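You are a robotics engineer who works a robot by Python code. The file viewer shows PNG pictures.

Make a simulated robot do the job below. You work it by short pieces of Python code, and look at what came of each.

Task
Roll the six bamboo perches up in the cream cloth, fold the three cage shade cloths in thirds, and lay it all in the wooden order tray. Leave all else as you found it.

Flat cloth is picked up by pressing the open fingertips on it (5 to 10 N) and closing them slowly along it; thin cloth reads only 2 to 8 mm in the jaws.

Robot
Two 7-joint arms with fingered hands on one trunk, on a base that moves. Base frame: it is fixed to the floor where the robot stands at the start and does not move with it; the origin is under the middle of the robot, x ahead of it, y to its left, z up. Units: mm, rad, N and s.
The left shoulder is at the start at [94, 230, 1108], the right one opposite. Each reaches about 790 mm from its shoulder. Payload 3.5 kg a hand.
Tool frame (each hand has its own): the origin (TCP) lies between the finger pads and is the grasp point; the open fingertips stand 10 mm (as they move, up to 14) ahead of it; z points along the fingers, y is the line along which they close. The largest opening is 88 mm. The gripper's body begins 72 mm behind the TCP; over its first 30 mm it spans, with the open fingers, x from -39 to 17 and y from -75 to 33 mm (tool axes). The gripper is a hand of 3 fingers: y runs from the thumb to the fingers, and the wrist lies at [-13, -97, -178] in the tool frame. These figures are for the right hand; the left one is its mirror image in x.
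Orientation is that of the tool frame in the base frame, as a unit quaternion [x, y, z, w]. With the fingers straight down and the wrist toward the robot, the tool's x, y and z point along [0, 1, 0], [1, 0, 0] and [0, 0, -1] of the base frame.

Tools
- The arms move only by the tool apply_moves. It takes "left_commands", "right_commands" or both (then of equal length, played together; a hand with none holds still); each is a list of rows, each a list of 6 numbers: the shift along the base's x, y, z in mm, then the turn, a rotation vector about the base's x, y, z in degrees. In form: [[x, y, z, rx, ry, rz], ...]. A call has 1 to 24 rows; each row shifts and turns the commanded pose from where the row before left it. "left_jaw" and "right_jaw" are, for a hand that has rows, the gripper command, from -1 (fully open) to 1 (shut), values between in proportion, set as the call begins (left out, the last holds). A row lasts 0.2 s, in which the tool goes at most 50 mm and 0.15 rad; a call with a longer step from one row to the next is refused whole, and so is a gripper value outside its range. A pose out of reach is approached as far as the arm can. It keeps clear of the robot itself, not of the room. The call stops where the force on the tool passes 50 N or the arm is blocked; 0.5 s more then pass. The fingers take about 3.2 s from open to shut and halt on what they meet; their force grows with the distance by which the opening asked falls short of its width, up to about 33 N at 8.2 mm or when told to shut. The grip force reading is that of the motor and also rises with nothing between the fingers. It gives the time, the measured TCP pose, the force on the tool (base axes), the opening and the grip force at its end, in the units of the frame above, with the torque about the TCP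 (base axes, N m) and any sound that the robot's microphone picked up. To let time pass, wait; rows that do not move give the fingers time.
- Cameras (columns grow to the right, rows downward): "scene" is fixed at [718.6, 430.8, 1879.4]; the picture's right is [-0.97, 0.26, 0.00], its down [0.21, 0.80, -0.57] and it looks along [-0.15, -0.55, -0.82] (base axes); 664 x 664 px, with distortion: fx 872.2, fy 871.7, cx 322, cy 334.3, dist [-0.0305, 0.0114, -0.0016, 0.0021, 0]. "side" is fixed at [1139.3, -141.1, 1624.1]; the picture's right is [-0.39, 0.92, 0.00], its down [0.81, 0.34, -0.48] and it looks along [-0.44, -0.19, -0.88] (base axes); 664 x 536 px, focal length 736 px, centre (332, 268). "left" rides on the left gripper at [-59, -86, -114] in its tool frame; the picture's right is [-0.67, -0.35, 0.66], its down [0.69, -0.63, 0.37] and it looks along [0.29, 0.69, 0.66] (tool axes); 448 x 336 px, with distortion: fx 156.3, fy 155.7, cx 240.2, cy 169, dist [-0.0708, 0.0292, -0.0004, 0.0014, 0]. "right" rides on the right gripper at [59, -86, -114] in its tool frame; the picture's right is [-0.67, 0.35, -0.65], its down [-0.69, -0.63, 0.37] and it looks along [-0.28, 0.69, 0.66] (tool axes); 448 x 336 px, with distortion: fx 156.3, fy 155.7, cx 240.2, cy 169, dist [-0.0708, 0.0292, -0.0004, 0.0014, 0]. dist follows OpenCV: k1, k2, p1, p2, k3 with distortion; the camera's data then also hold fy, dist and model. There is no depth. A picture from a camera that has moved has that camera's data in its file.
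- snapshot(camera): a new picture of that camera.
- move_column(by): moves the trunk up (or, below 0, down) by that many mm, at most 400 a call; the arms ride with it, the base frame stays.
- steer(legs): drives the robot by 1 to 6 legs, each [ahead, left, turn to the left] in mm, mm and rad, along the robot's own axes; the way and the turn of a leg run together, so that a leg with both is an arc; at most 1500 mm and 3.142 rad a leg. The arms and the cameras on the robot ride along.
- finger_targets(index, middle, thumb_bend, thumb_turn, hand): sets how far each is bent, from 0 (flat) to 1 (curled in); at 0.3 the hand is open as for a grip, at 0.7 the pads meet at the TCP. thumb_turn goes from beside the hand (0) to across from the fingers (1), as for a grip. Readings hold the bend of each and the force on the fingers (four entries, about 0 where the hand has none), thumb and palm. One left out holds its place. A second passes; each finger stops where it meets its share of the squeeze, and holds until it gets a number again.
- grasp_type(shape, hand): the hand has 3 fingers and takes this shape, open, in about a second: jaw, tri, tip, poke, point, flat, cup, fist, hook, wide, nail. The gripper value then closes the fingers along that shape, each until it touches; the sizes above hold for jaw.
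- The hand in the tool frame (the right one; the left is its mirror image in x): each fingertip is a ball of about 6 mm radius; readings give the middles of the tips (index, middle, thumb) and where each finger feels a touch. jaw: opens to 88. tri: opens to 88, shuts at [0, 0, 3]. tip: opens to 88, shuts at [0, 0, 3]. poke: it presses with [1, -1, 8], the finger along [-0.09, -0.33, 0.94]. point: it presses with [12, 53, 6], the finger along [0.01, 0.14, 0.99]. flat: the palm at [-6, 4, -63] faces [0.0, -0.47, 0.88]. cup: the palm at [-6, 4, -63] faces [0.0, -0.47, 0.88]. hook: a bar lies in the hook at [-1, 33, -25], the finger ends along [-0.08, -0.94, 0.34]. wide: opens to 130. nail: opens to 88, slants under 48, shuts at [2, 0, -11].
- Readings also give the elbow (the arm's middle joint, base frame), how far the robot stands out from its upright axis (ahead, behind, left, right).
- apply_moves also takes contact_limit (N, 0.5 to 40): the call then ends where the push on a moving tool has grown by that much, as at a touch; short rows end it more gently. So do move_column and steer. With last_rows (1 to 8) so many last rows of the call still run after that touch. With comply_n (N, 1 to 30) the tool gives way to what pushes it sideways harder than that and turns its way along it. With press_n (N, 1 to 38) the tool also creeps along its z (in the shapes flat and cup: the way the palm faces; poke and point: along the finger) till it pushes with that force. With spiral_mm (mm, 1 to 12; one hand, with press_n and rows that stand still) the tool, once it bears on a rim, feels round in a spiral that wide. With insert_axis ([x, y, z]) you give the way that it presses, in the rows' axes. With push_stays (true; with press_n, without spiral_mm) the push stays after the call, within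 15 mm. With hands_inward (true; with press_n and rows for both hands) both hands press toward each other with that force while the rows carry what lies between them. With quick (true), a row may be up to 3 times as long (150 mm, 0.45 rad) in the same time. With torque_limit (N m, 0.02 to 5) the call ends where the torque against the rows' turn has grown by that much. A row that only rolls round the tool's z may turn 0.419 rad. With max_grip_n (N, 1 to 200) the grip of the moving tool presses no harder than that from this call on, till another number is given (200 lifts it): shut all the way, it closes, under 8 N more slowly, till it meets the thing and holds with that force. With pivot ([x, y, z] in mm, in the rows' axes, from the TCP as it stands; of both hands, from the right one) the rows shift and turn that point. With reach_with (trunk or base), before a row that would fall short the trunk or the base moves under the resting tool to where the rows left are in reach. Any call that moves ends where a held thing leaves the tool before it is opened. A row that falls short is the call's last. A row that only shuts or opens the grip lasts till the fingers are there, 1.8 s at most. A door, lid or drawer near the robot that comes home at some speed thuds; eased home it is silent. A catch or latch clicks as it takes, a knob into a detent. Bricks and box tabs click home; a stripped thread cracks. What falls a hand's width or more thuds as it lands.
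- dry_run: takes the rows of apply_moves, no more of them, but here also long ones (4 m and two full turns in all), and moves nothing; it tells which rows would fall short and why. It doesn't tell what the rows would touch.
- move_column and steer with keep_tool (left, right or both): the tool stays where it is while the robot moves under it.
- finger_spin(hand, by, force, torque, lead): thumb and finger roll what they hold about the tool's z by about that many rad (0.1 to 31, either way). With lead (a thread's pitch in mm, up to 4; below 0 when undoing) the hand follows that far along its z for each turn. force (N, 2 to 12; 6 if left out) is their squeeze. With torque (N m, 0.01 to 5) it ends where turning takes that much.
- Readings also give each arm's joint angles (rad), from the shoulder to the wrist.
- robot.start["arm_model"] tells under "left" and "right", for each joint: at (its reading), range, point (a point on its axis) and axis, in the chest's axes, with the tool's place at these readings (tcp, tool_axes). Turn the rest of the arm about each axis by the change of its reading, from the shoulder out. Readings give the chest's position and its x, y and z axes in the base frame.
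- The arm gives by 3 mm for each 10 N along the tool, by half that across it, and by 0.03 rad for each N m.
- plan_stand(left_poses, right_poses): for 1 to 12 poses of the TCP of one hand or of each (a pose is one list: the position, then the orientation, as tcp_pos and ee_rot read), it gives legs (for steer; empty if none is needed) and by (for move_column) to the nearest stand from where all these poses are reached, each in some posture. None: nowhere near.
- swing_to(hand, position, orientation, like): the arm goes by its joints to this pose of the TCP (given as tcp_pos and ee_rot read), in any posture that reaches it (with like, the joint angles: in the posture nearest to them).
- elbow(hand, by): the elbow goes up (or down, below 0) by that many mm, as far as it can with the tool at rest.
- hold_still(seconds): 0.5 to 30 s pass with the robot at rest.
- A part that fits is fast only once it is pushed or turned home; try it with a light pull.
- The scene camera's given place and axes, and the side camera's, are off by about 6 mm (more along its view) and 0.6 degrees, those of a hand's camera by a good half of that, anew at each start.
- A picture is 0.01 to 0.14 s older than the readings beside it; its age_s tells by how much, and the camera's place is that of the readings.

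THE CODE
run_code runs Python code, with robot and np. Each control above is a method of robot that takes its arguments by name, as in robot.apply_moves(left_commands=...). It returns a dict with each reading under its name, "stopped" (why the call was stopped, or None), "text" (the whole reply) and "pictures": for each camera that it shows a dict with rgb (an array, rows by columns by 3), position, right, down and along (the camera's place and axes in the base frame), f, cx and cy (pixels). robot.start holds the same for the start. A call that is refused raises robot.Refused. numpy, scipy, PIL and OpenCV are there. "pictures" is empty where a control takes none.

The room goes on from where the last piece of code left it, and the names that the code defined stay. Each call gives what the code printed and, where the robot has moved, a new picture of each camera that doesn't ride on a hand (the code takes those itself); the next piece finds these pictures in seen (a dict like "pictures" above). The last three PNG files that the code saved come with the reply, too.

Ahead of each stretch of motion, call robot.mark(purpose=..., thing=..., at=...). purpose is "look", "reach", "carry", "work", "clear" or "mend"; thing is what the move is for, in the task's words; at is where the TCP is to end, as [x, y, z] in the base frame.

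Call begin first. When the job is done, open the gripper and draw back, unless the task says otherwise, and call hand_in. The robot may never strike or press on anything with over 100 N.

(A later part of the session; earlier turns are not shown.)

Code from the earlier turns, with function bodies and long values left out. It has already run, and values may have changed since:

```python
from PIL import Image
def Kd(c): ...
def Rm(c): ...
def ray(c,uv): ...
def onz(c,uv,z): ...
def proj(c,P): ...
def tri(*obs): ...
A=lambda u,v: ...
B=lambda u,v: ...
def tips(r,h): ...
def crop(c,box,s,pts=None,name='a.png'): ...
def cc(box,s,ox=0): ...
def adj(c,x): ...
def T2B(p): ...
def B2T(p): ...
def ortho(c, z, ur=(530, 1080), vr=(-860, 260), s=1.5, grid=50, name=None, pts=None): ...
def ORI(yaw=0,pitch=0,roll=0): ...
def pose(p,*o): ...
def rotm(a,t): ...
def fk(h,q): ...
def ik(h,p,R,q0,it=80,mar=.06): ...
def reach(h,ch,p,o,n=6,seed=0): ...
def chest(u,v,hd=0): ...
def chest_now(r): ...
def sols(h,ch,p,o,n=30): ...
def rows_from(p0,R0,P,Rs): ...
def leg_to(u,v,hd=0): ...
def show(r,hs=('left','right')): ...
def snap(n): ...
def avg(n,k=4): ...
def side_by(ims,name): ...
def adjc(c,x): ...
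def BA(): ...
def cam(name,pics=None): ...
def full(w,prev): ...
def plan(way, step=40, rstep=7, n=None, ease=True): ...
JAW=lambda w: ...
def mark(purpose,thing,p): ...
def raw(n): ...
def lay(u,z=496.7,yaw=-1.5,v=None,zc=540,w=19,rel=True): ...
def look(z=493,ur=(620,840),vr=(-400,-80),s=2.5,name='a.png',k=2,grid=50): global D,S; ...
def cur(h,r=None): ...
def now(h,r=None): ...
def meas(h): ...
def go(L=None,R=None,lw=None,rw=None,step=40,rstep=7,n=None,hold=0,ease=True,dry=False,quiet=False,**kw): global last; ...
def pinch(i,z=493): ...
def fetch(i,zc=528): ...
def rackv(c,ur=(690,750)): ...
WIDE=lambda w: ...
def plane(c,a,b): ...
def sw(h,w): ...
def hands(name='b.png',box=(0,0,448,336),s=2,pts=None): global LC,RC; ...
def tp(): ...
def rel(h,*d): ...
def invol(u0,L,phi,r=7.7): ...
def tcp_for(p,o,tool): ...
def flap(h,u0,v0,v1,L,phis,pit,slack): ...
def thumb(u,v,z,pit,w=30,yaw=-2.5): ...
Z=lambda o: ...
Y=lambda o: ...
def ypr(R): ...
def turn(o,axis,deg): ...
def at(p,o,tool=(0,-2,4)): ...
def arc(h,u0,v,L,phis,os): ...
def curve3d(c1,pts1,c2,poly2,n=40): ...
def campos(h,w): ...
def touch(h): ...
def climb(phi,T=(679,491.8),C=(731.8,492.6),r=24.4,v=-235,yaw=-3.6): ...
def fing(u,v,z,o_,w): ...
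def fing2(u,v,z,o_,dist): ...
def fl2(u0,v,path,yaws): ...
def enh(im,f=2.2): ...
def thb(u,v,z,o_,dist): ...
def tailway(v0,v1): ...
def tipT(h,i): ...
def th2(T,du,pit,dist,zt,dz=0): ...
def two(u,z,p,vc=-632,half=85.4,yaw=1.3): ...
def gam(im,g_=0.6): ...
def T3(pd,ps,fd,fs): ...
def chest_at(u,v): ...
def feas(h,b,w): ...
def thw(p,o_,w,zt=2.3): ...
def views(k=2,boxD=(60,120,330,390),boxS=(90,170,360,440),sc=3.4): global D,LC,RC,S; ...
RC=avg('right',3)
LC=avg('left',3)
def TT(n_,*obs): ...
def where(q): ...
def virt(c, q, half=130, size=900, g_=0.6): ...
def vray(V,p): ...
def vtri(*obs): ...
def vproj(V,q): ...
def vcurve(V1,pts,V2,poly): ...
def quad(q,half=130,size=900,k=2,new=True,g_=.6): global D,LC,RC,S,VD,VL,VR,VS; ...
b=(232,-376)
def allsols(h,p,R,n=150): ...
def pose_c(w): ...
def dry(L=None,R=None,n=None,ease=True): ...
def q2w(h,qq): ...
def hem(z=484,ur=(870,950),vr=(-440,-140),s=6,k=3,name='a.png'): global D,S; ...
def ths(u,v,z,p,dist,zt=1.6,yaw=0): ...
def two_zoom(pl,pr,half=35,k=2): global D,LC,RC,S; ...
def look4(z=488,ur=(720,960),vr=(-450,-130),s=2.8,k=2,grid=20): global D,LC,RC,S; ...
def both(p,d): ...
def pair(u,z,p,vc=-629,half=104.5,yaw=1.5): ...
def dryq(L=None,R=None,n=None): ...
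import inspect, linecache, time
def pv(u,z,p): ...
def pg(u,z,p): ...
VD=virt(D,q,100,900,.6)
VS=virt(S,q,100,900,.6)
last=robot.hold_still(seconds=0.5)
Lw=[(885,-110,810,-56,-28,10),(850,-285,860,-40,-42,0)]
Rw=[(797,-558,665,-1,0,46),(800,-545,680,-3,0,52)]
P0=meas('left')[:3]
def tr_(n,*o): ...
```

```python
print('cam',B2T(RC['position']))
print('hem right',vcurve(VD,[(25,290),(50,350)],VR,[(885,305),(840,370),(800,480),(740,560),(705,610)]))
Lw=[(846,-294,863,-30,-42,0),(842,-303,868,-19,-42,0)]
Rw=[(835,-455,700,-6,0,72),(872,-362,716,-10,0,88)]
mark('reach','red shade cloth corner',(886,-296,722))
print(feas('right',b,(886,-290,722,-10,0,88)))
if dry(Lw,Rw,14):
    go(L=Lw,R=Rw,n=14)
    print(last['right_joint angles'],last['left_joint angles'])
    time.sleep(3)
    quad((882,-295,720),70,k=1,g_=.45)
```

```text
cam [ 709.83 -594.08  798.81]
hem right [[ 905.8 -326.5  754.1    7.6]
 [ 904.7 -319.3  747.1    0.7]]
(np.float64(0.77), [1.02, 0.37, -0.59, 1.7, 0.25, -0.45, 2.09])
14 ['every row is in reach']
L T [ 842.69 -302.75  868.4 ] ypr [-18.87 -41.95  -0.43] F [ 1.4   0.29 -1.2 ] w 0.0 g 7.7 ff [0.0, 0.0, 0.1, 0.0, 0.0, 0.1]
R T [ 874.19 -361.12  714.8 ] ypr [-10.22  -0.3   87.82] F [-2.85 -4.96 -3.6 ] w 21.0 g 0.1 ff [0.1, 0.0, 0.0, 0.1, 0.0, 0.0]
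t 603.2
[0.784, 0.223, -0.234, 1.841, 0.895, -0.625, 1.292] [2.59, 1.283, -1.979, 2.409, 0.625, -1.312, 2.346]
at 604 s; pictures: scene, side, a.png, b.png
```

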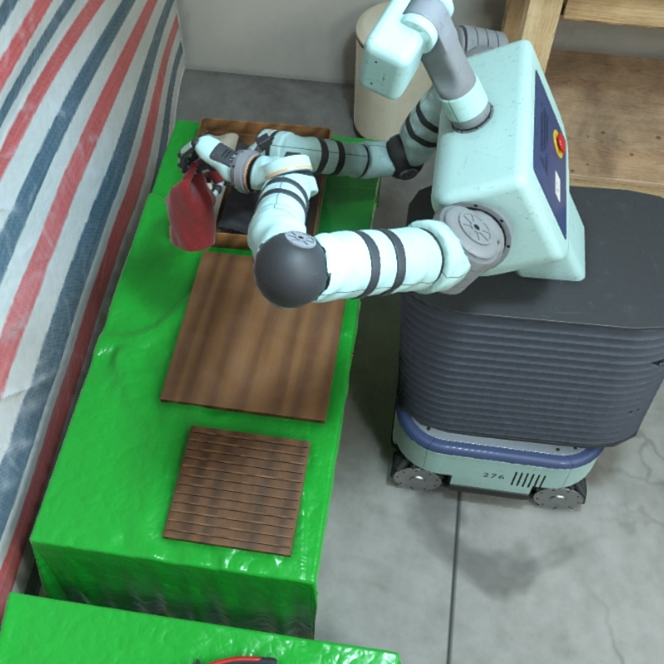

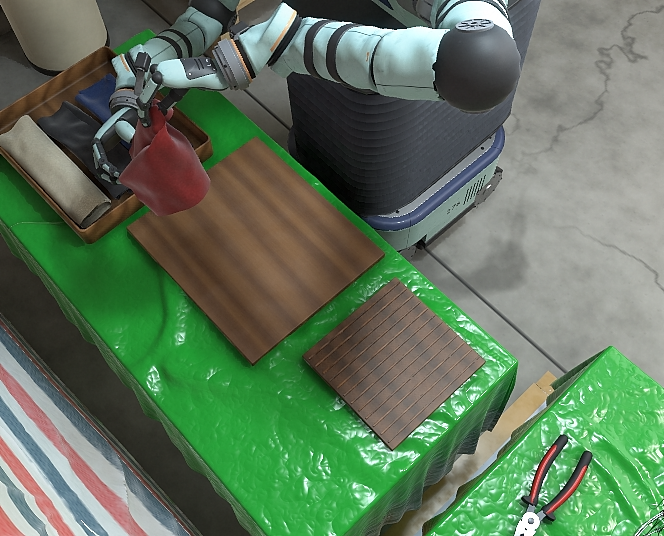

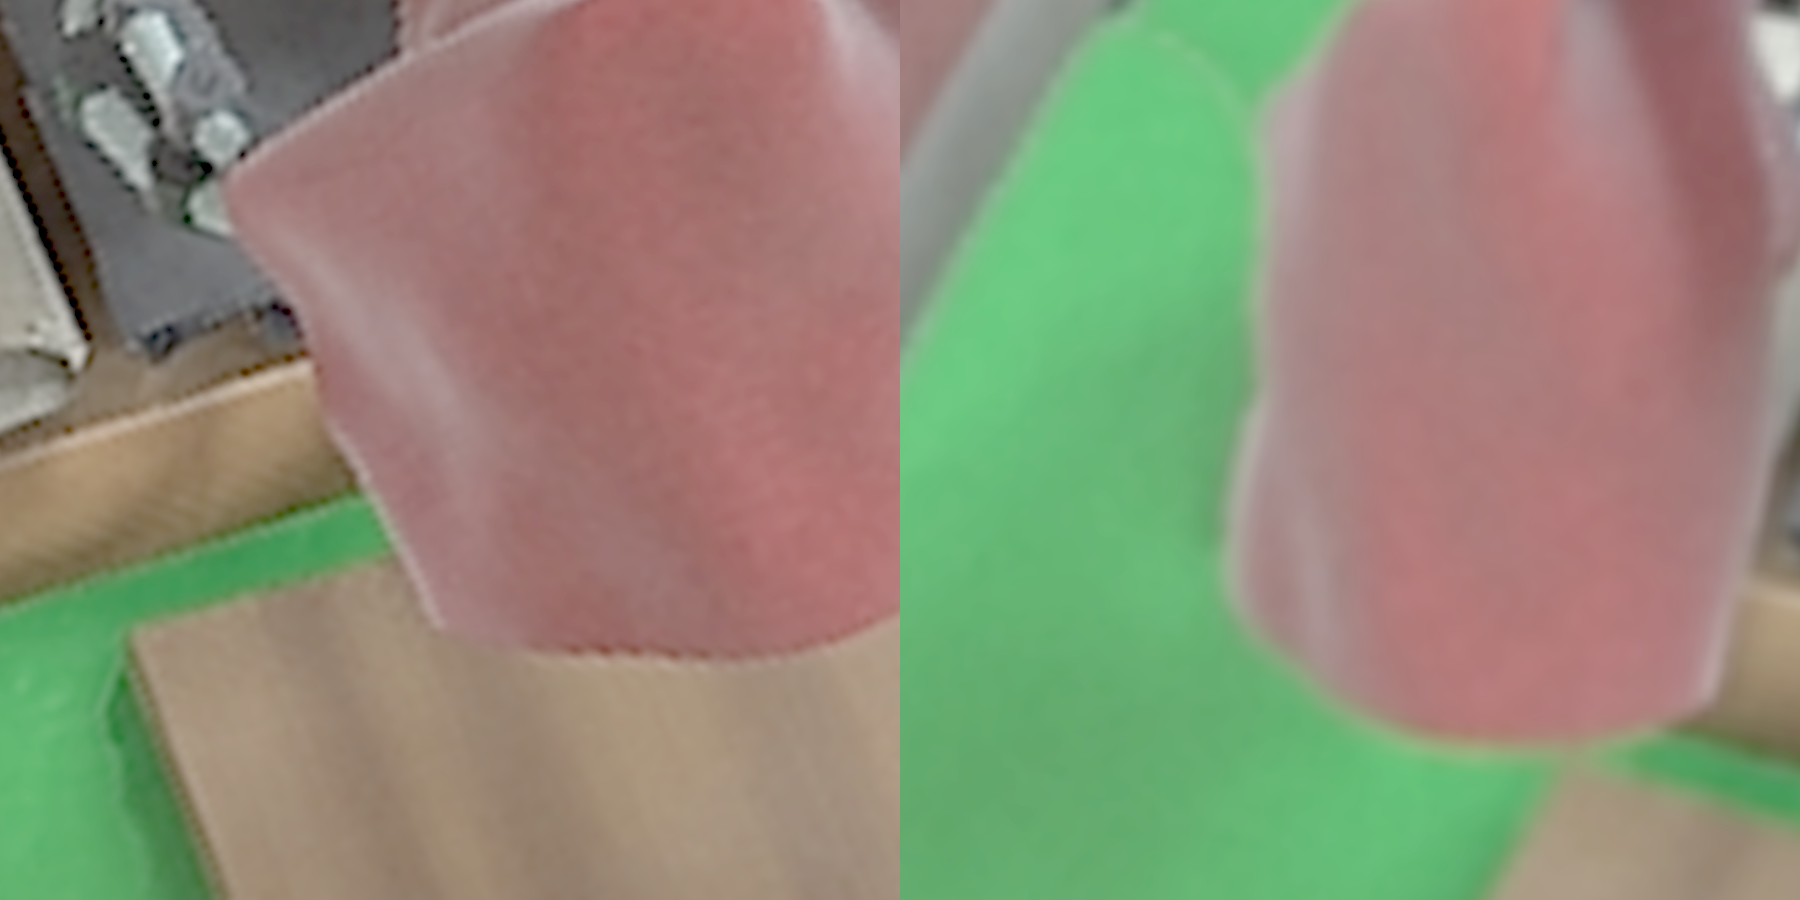

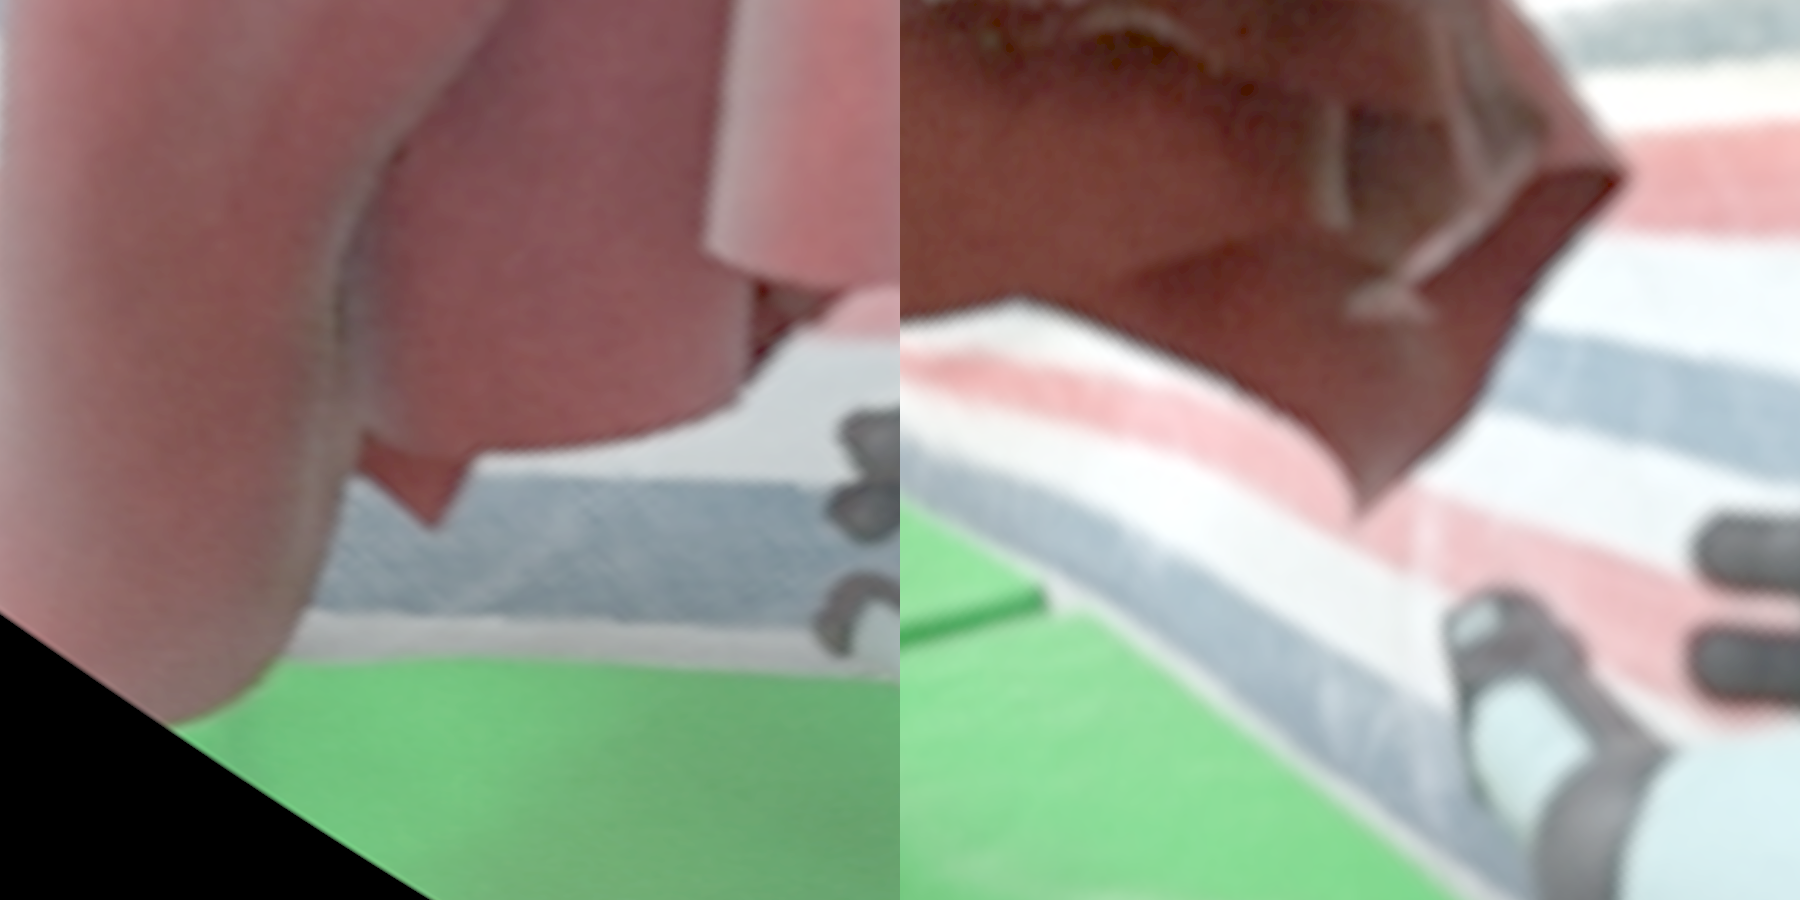

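```python
P0=meas('left')[:3]
tr_('corner',(VL,(435,528)),(VR,(457,520)))
tr_('corner3',(VL,(435,528)),(VR,(457,520)),(VD,(445,630)))
tr_('outer tip',(VD,(225,185)),(VR,(725,180)))
print('right hem\n',vcurve(VR,[(490,480),(530,445),(570,405),(600,350),(630,300),(680,235)],VD,[(445,630),(405,560),(370,500),(325,420),(300,320),(225,185)]))
print('left hem\n',vcurve(VR,[(445,480),(420,445),(380,410),(320,375),(250,345),(120,298)],VD,[(445,630),(500,648),(550,655),(740,660),(900,620)]))
print('hems L\n',vcurve(VR,[(490,480),(530,445)],VL,[(435,528),(478,458)]),vcurve(VR,[(445,480),(420,445),(380,410)],VL,[(435,528),(355,468)]))
```

```text
corner [ 882.4 -293.2  705.9] [2.6, 2.6] 168
corner3 [ 889.1 -285.3  698.4] [7.0, 5.6, 6.8] 177
outer tip [ 908.  -324.7  762.1] [0.1, 0.1] 127
right hem
 [[ 894.3 -289.1  711.3    0.8]
 [ 896.9 -296.3  718.6    1.3]
 [ 899.7 -302.6  726.2    1.3]
 [ 900.4 -308.4  735.9    1.1]
 [ 901.6 -313.4  744.2    1.1]
 [ 905.1 -319.6  754.2    1.5]]
left hem
 [[ 897.2 -271.9  706.2    5.2]
 [ 895.1 -267.1  711.9    2.1]
 [ 890.1 -261.8  718.     1.3]
 [ 883.1 -252.9  723.7    0.4]
 [ 873.8 -244.3  728.8    0.4]
 [ 855.2 -231.   737.3   22.1]]
hems L
 [[ 886.5 -299.4  715.4    4.7]
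 [ 893.  -301.2  720.4   56.2]] [[ 892.  -279.3  709.1   15.5]
 [ 886.  -280.6  716.7   25.2]
 [ 877.5 -281.8  724.3   24.4]]
at 604 s; pictures: none, as the robot has not moved
```

```python
Rw=[(886,-322,720,-8,0,88),(891,-288,723,-6,0,88)]
mark('reach','red shade cloth corner',Rw[-1])
if dry(None,Rw,7):
    go(R=Rw,n=7,rw=26)
    quad((890,-290,722),50,k=1,g_=.45)
```

```text
7 ['every row is in reach']
R T [ 893.04 -286.87  722.1 ] ypr [-6.37 -0.24 87.99] F [-2.88 -3.66 -1.2 ] w 27.4 g 0.0 ff [0.0, 0.1, 0.0, 0.0, 0.0, 0.0]
t 605.6
at 606 s; pictures: scene, side, a.png, b.png
```

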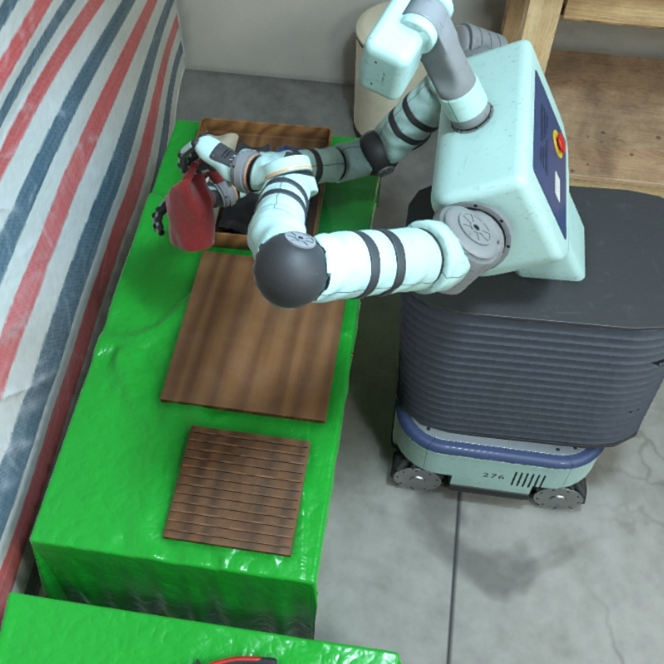

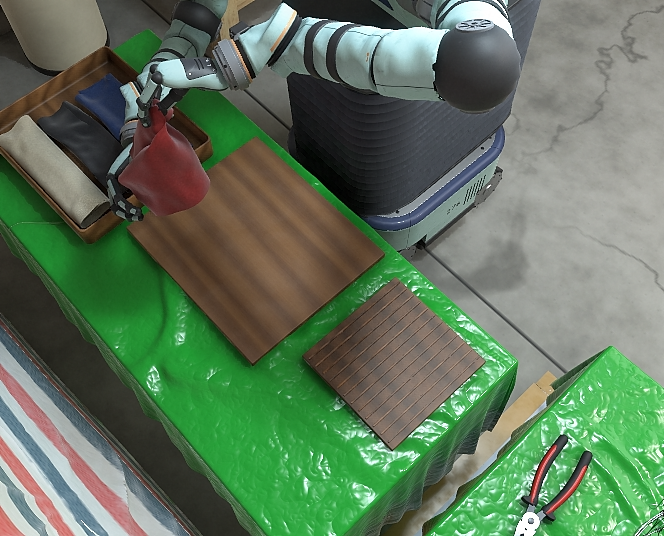

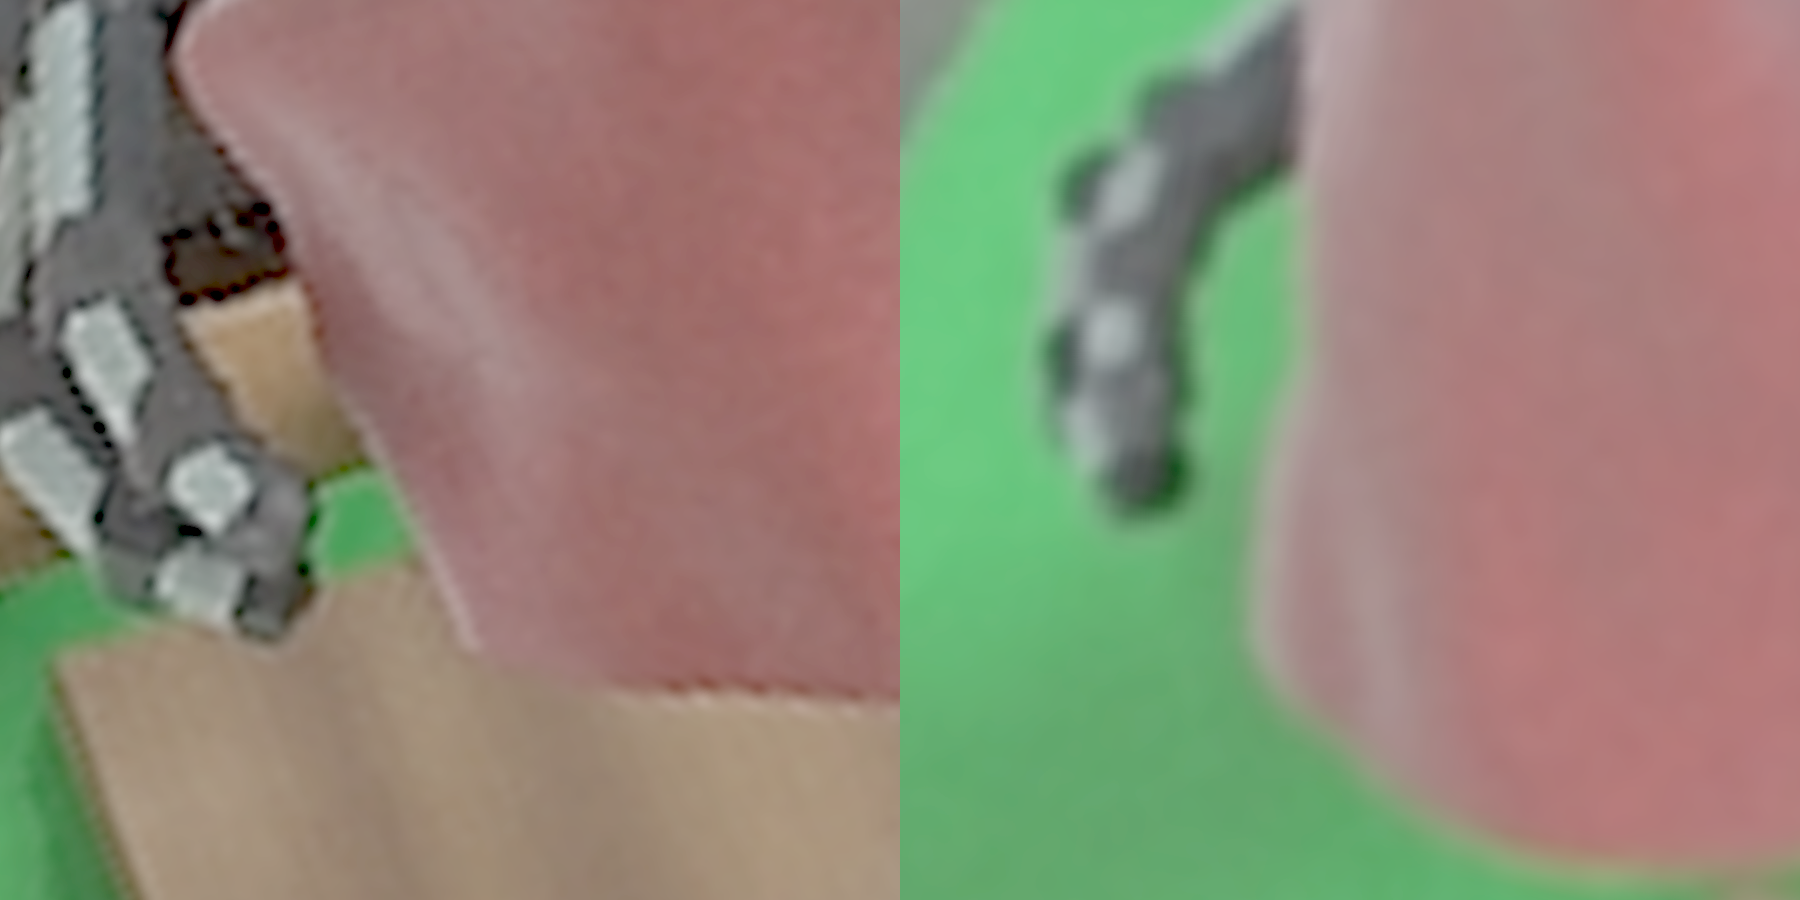

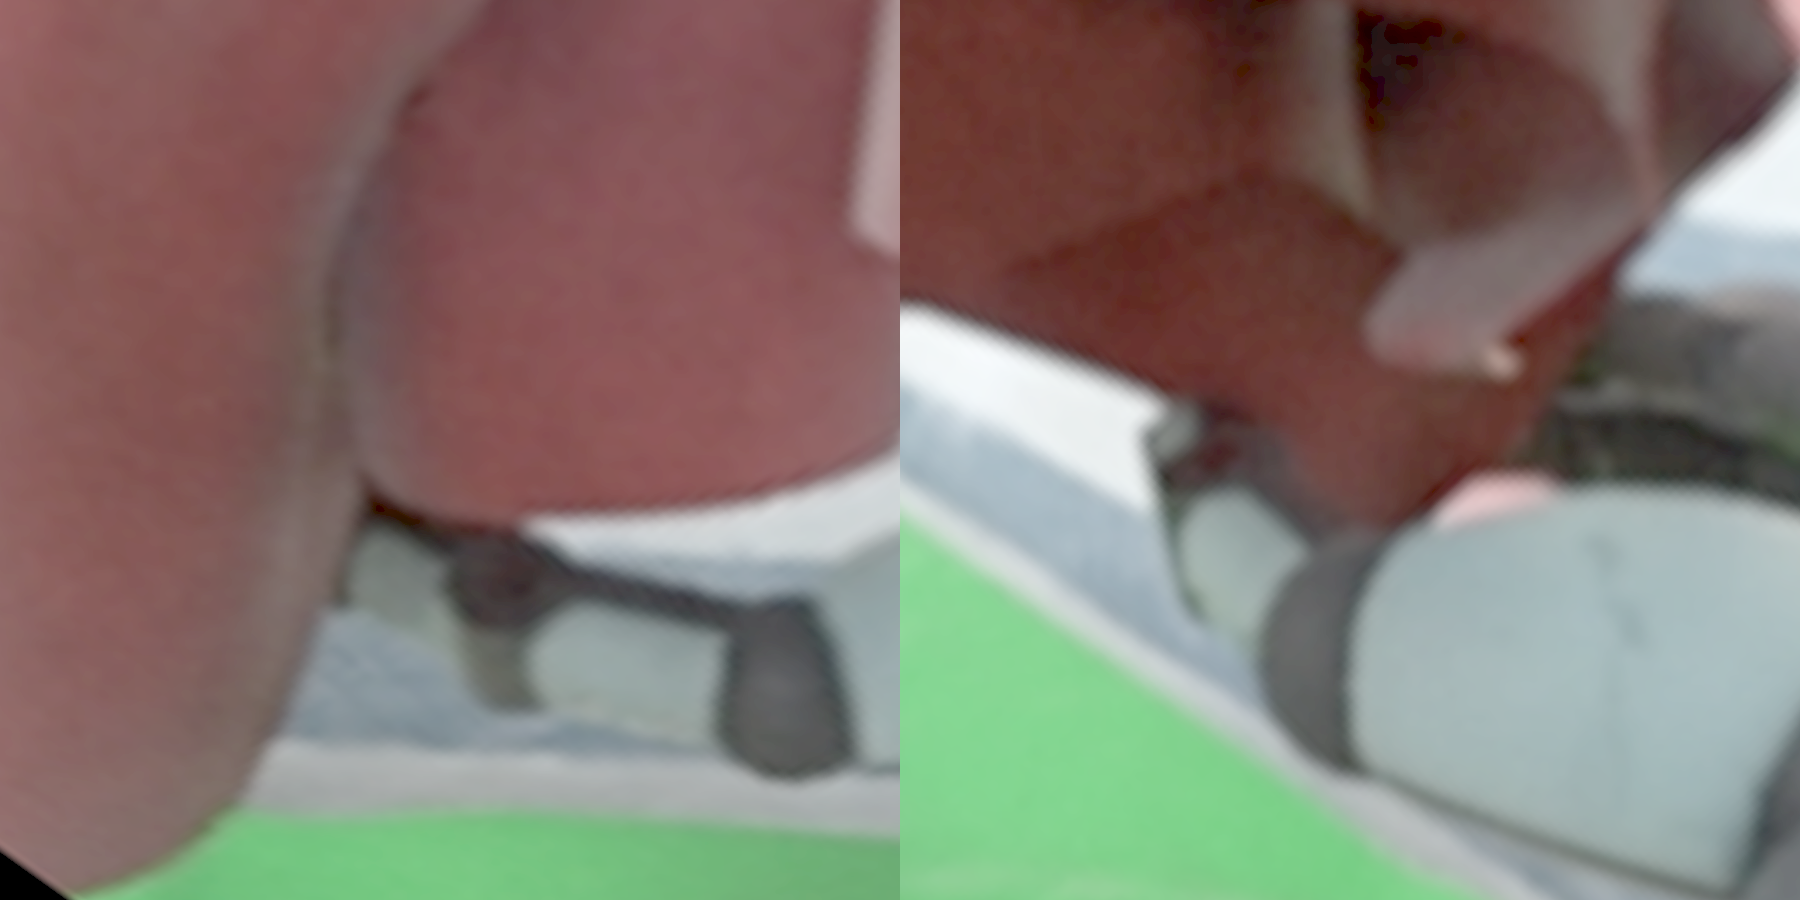

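```python
last=robot.apply_moves(right_commands=[[0]*6]*2,right_jaw=1,max_grip_n=8)
if last['right_grip_force']<6: last=robot.hold_still(seconds=0.5)
show(last)
quad((890,-290,722),50,k=1,g_=.45)
```

```text
L T [ 842.74 -302.62  868.2 ] ypr [-18.85 -42.05  -0.49] F [ 0.74 -1.2  -1.1 ] w 0.0 g 7.8 ff [0.1, 0.0, 0.1, 0.0, 0.0, 0.2]
R T [ 893.03 -287.09  722.  ] ypr [-6.42 -0.06 88.  ] F [-3.94 -2.48 -2.5 ] w 0.0 g 8.6 ff [0.1, 0.0, 0.1, 0.0, 0.0, 0.0]
t 607.9
at 608 s; pictures: scene, side, a.png, b.png
```

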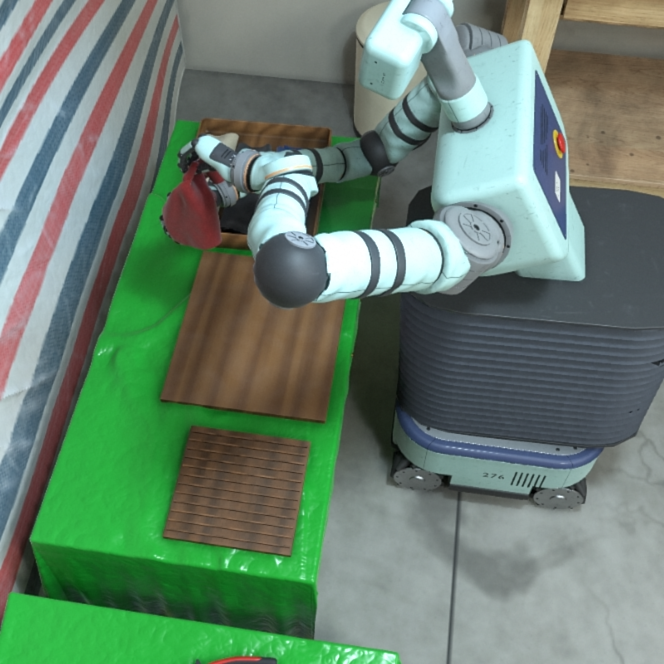

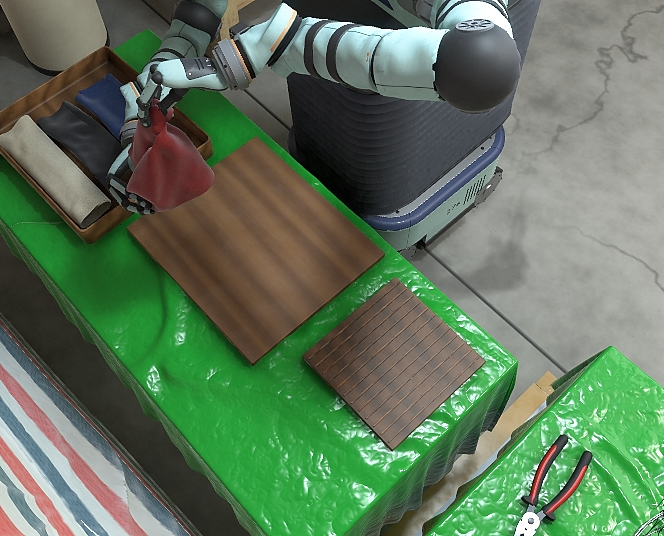

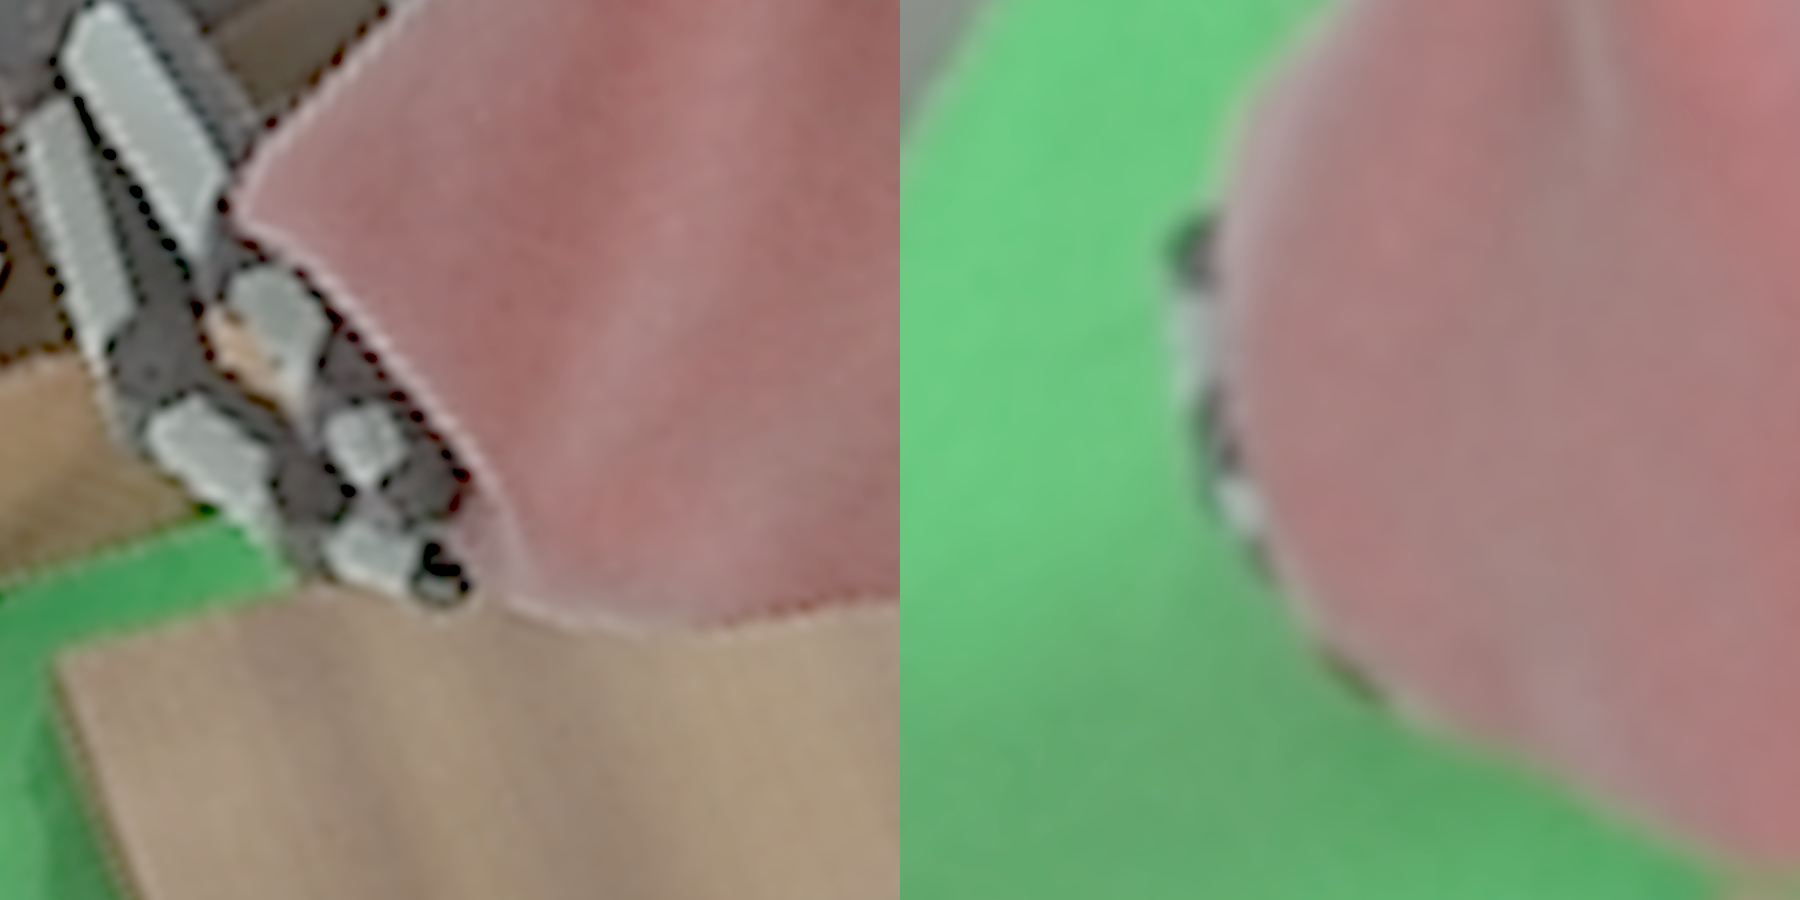

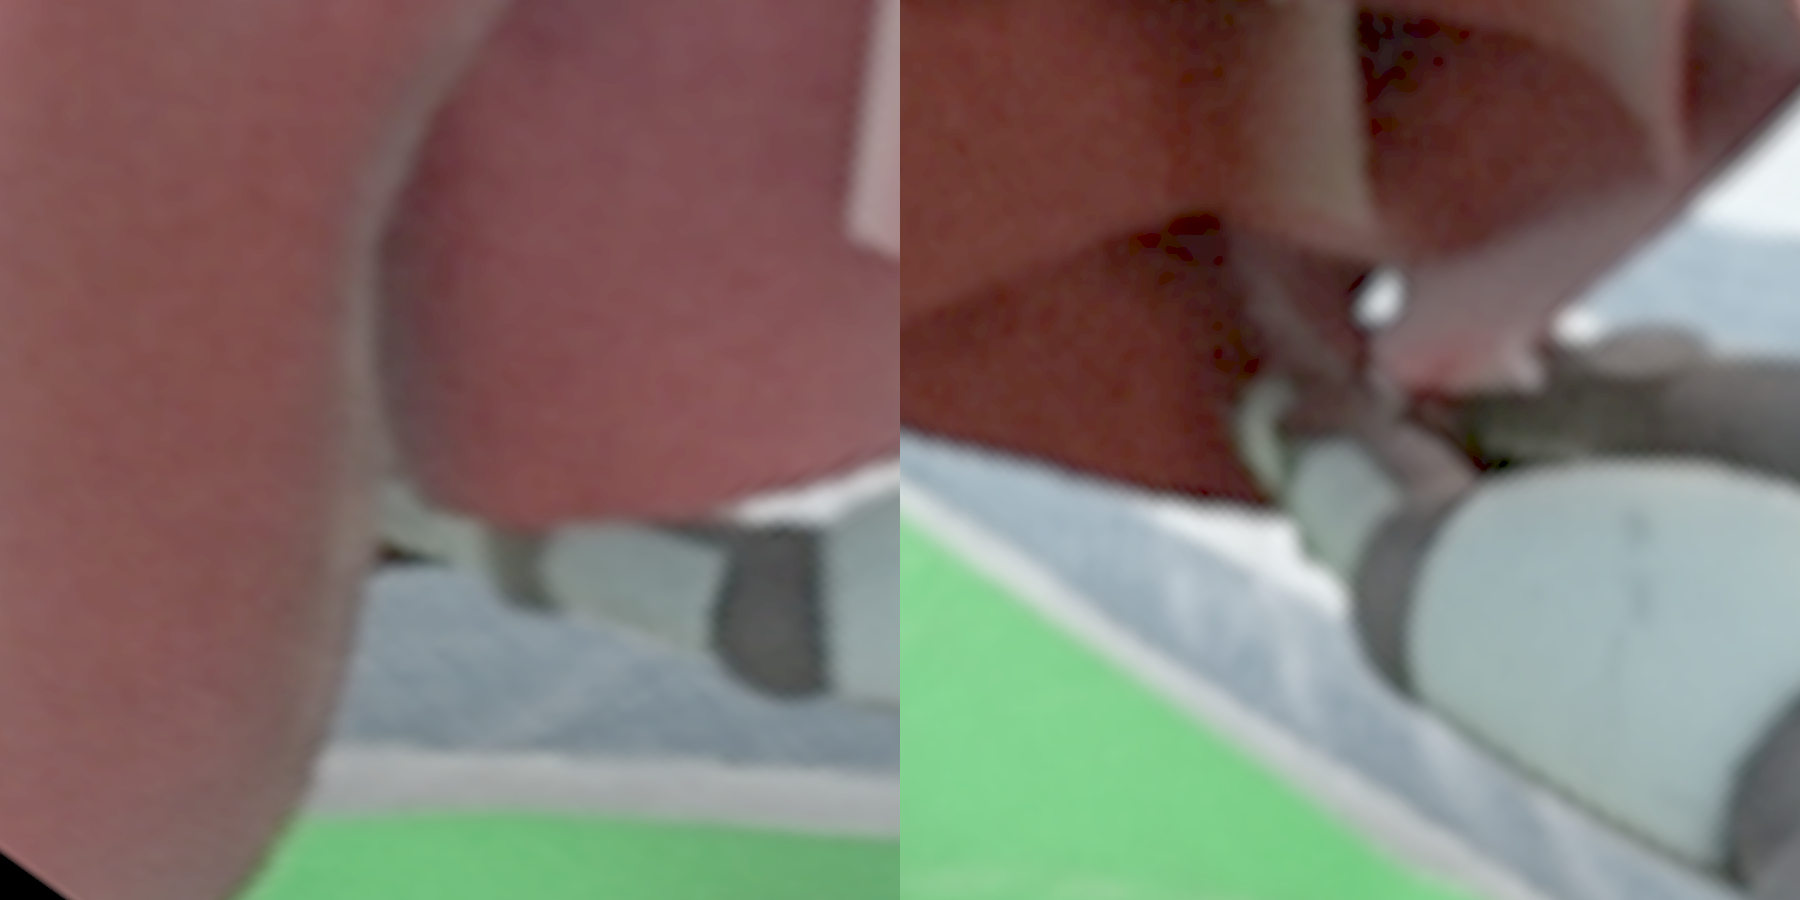

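```python
Rw=[(880,-348,746,-3,0,66),(848,-386,812,2,0,24),(818,-392,865,10,0,-22)]
Lw=[(848,-262,862,-25,-42,0),(846,-248,840,-32,-41,0),(838,-280,778,-38,-38,-6)]
print([np.linalg.norm(np.subtract(a[:3],b_[:3])).round() for a,b_ in zip(Lw,Rw)])
mark('carry','red shade cloth',Rw[-1])
if dry(Lw,Rw,24):
    go(L=Lw,R=Rw,n=24)
    print(last['right_joint angles'],last['left_joint angles'])
    quad((830,-330,770),170,k=1,g_=.5)
```

```text
[np.float64(148.0), np.float64(141.0), np.float64(143.0)]
24 ['every row is in reach']
L T [ 837.48 -279.6   778.4 ] ypr [-37.88 -37.98  -6.01] F [ 1.01 -0.32 -1.3 ] w 0.0 g 7.7 ff [0.0, 0.0, 0.0, 0.0, 0.0, 0.0]
R T [ 819.75 -391.13  864.  ] ypr [ 10.46  -0.07 -21.99] F [-1.93 -2.59 -0.8 ] w 0.0 g 7.9 ff [0.0, 0.0, 0.0, 0.1, 0.0, 0.0]
t 614.4
[2.239, 0.681, -1.159, 1.792, 2.072, -2.475, 2.1] [2.206, 1.491, -1.93, 2.285, -0.185, -0.552, 2.285]
at 615 s; pictures: scene, side, a.png, b.png
```

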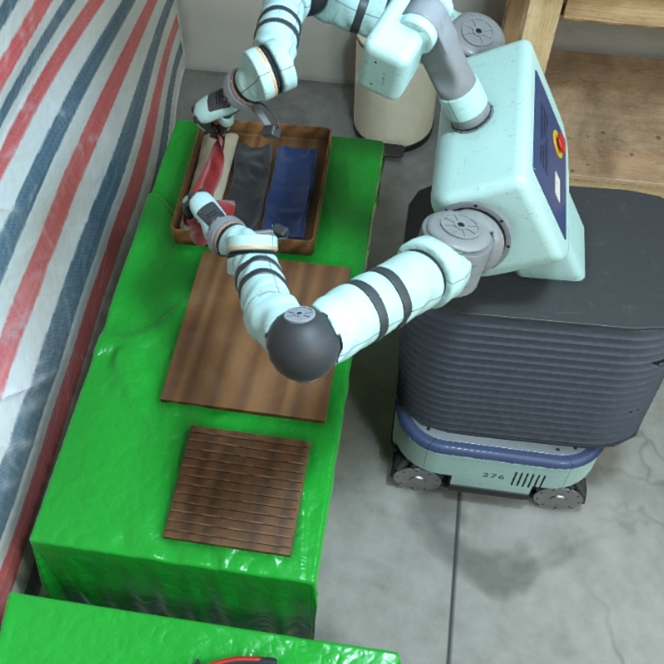

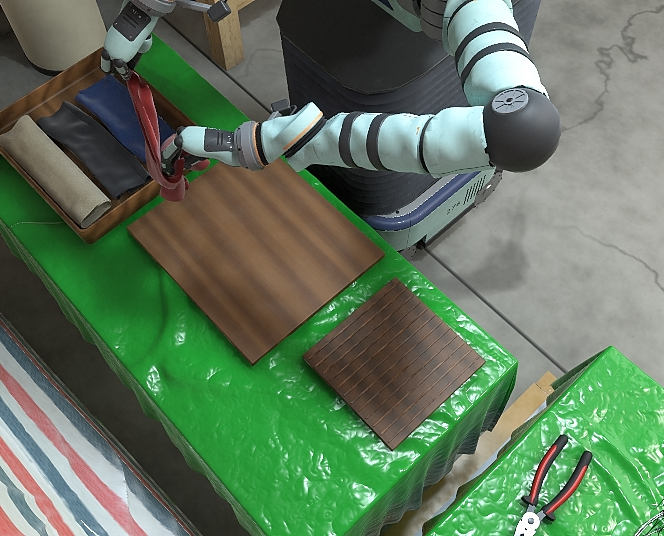

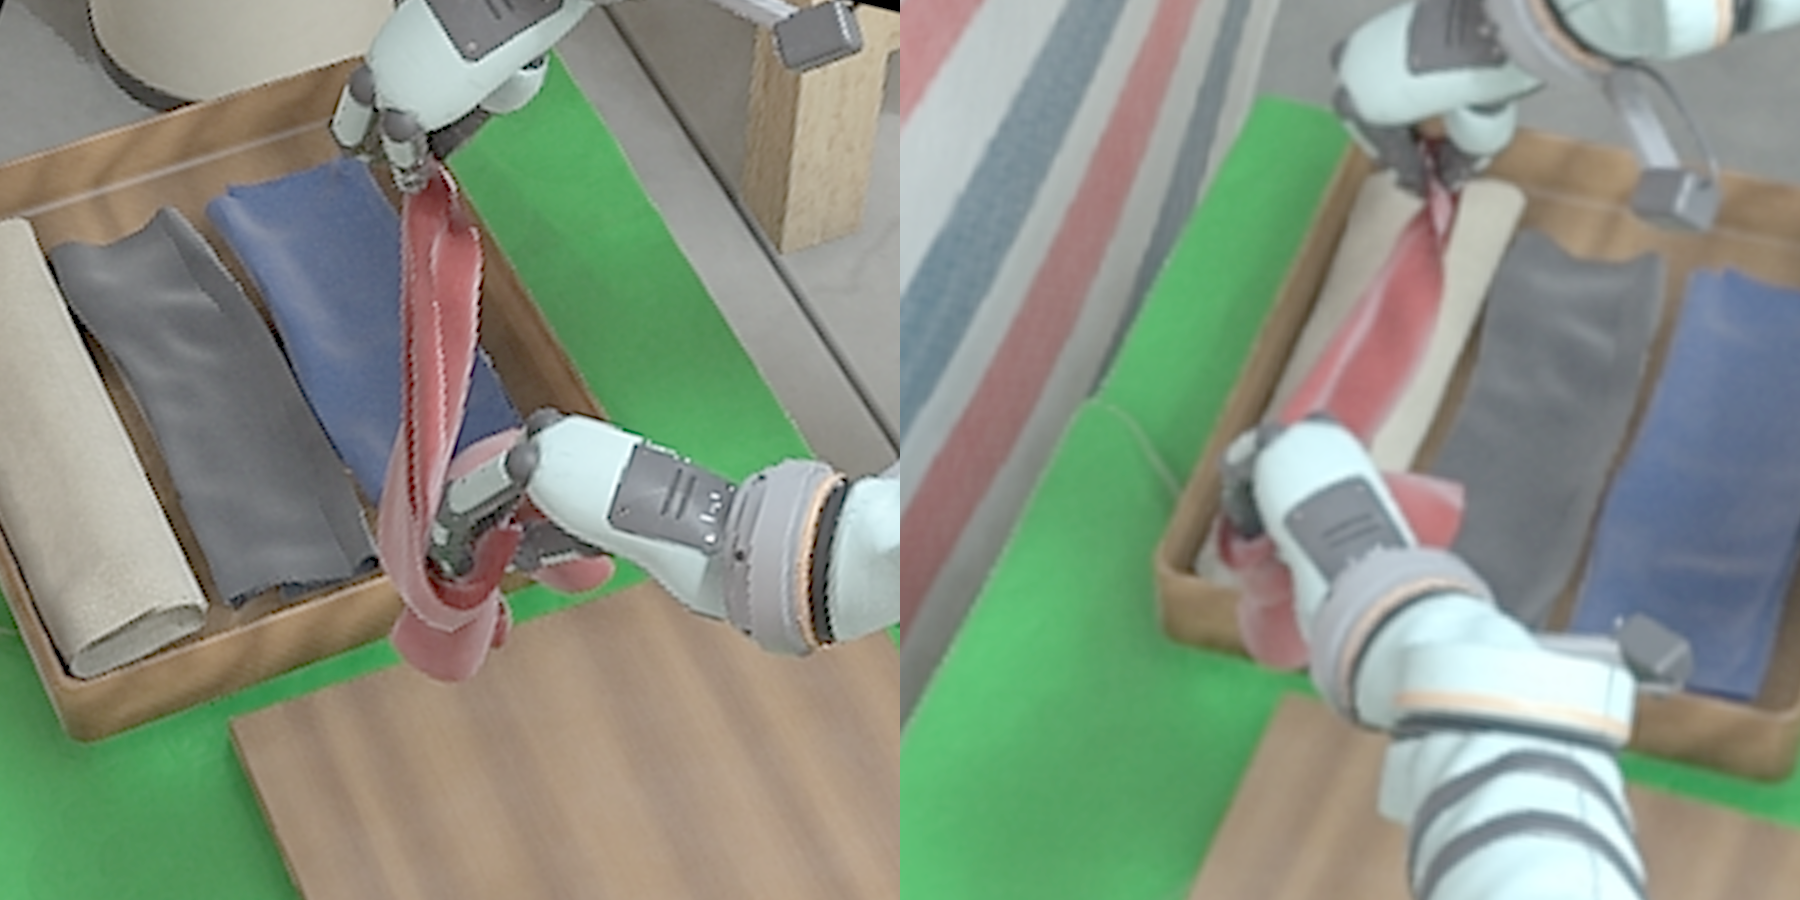

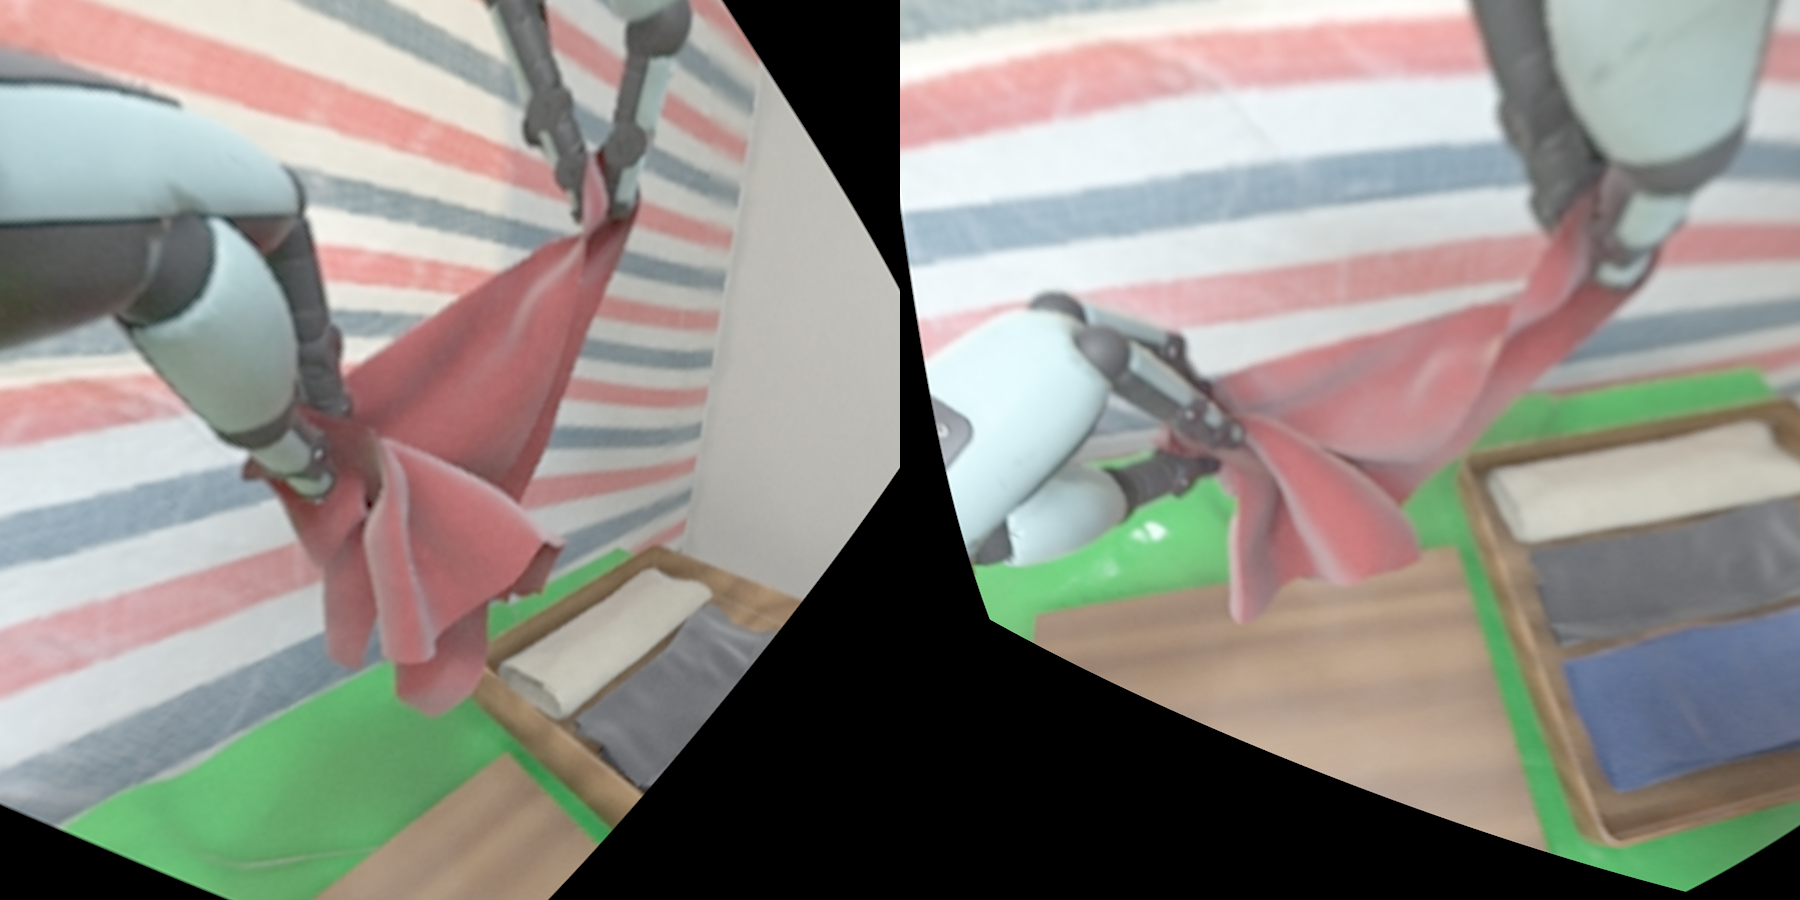

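```python
Lw=[(812,-253,788,-36,-34,-16),(785,-195,675,-8,-8,-68)]
Rw=[(816,-391,865,16,0,-30),(812,-390,865,32,0,-48)]
mark('clear','red shade cloth',Lw[-1])
if dry(Lw,Rw,14):
    last=robot.apply_moves(left_commands=[[0]*6]*1,left_jaw=JAW(25))
    go(L=Lw,R=Rw,n=14)
    print(last['right_joint angles'],last['left_joint angles'])
    time.sleep(3)
    quad((812,-385,700),190,k=1,g_=.5)
```

```text
14 ['every row is in reach']
L T [ 785.11 -194.44  674.6 ] ypr [ -7.81  -8.03 -67.83] F [ 3.21 -2.85 -2.2 ] w 25.5 g 0.0 ff [0.0, 0.0, 0.1, 0.1, 0.1, 0.0]
R T [ 813.84 -389.34  864.2 ] ypr [ 32.29   0.24 -48.13] F [-0.07  1.17  1.  ] w 0.0 g 8.1 ff [0.0, 0.0, 0.0, 0.0, 0.1, 0.1]
t 619.4
[2.342, 0.654, -1.354, 1.943, 1.868, -2.417, 1.719] [0.775, 1.503, -0.766, 1.995, 0.309, 0.344, 1.909]
at 621 s; pictures: scene, side, a.png, b.png
```

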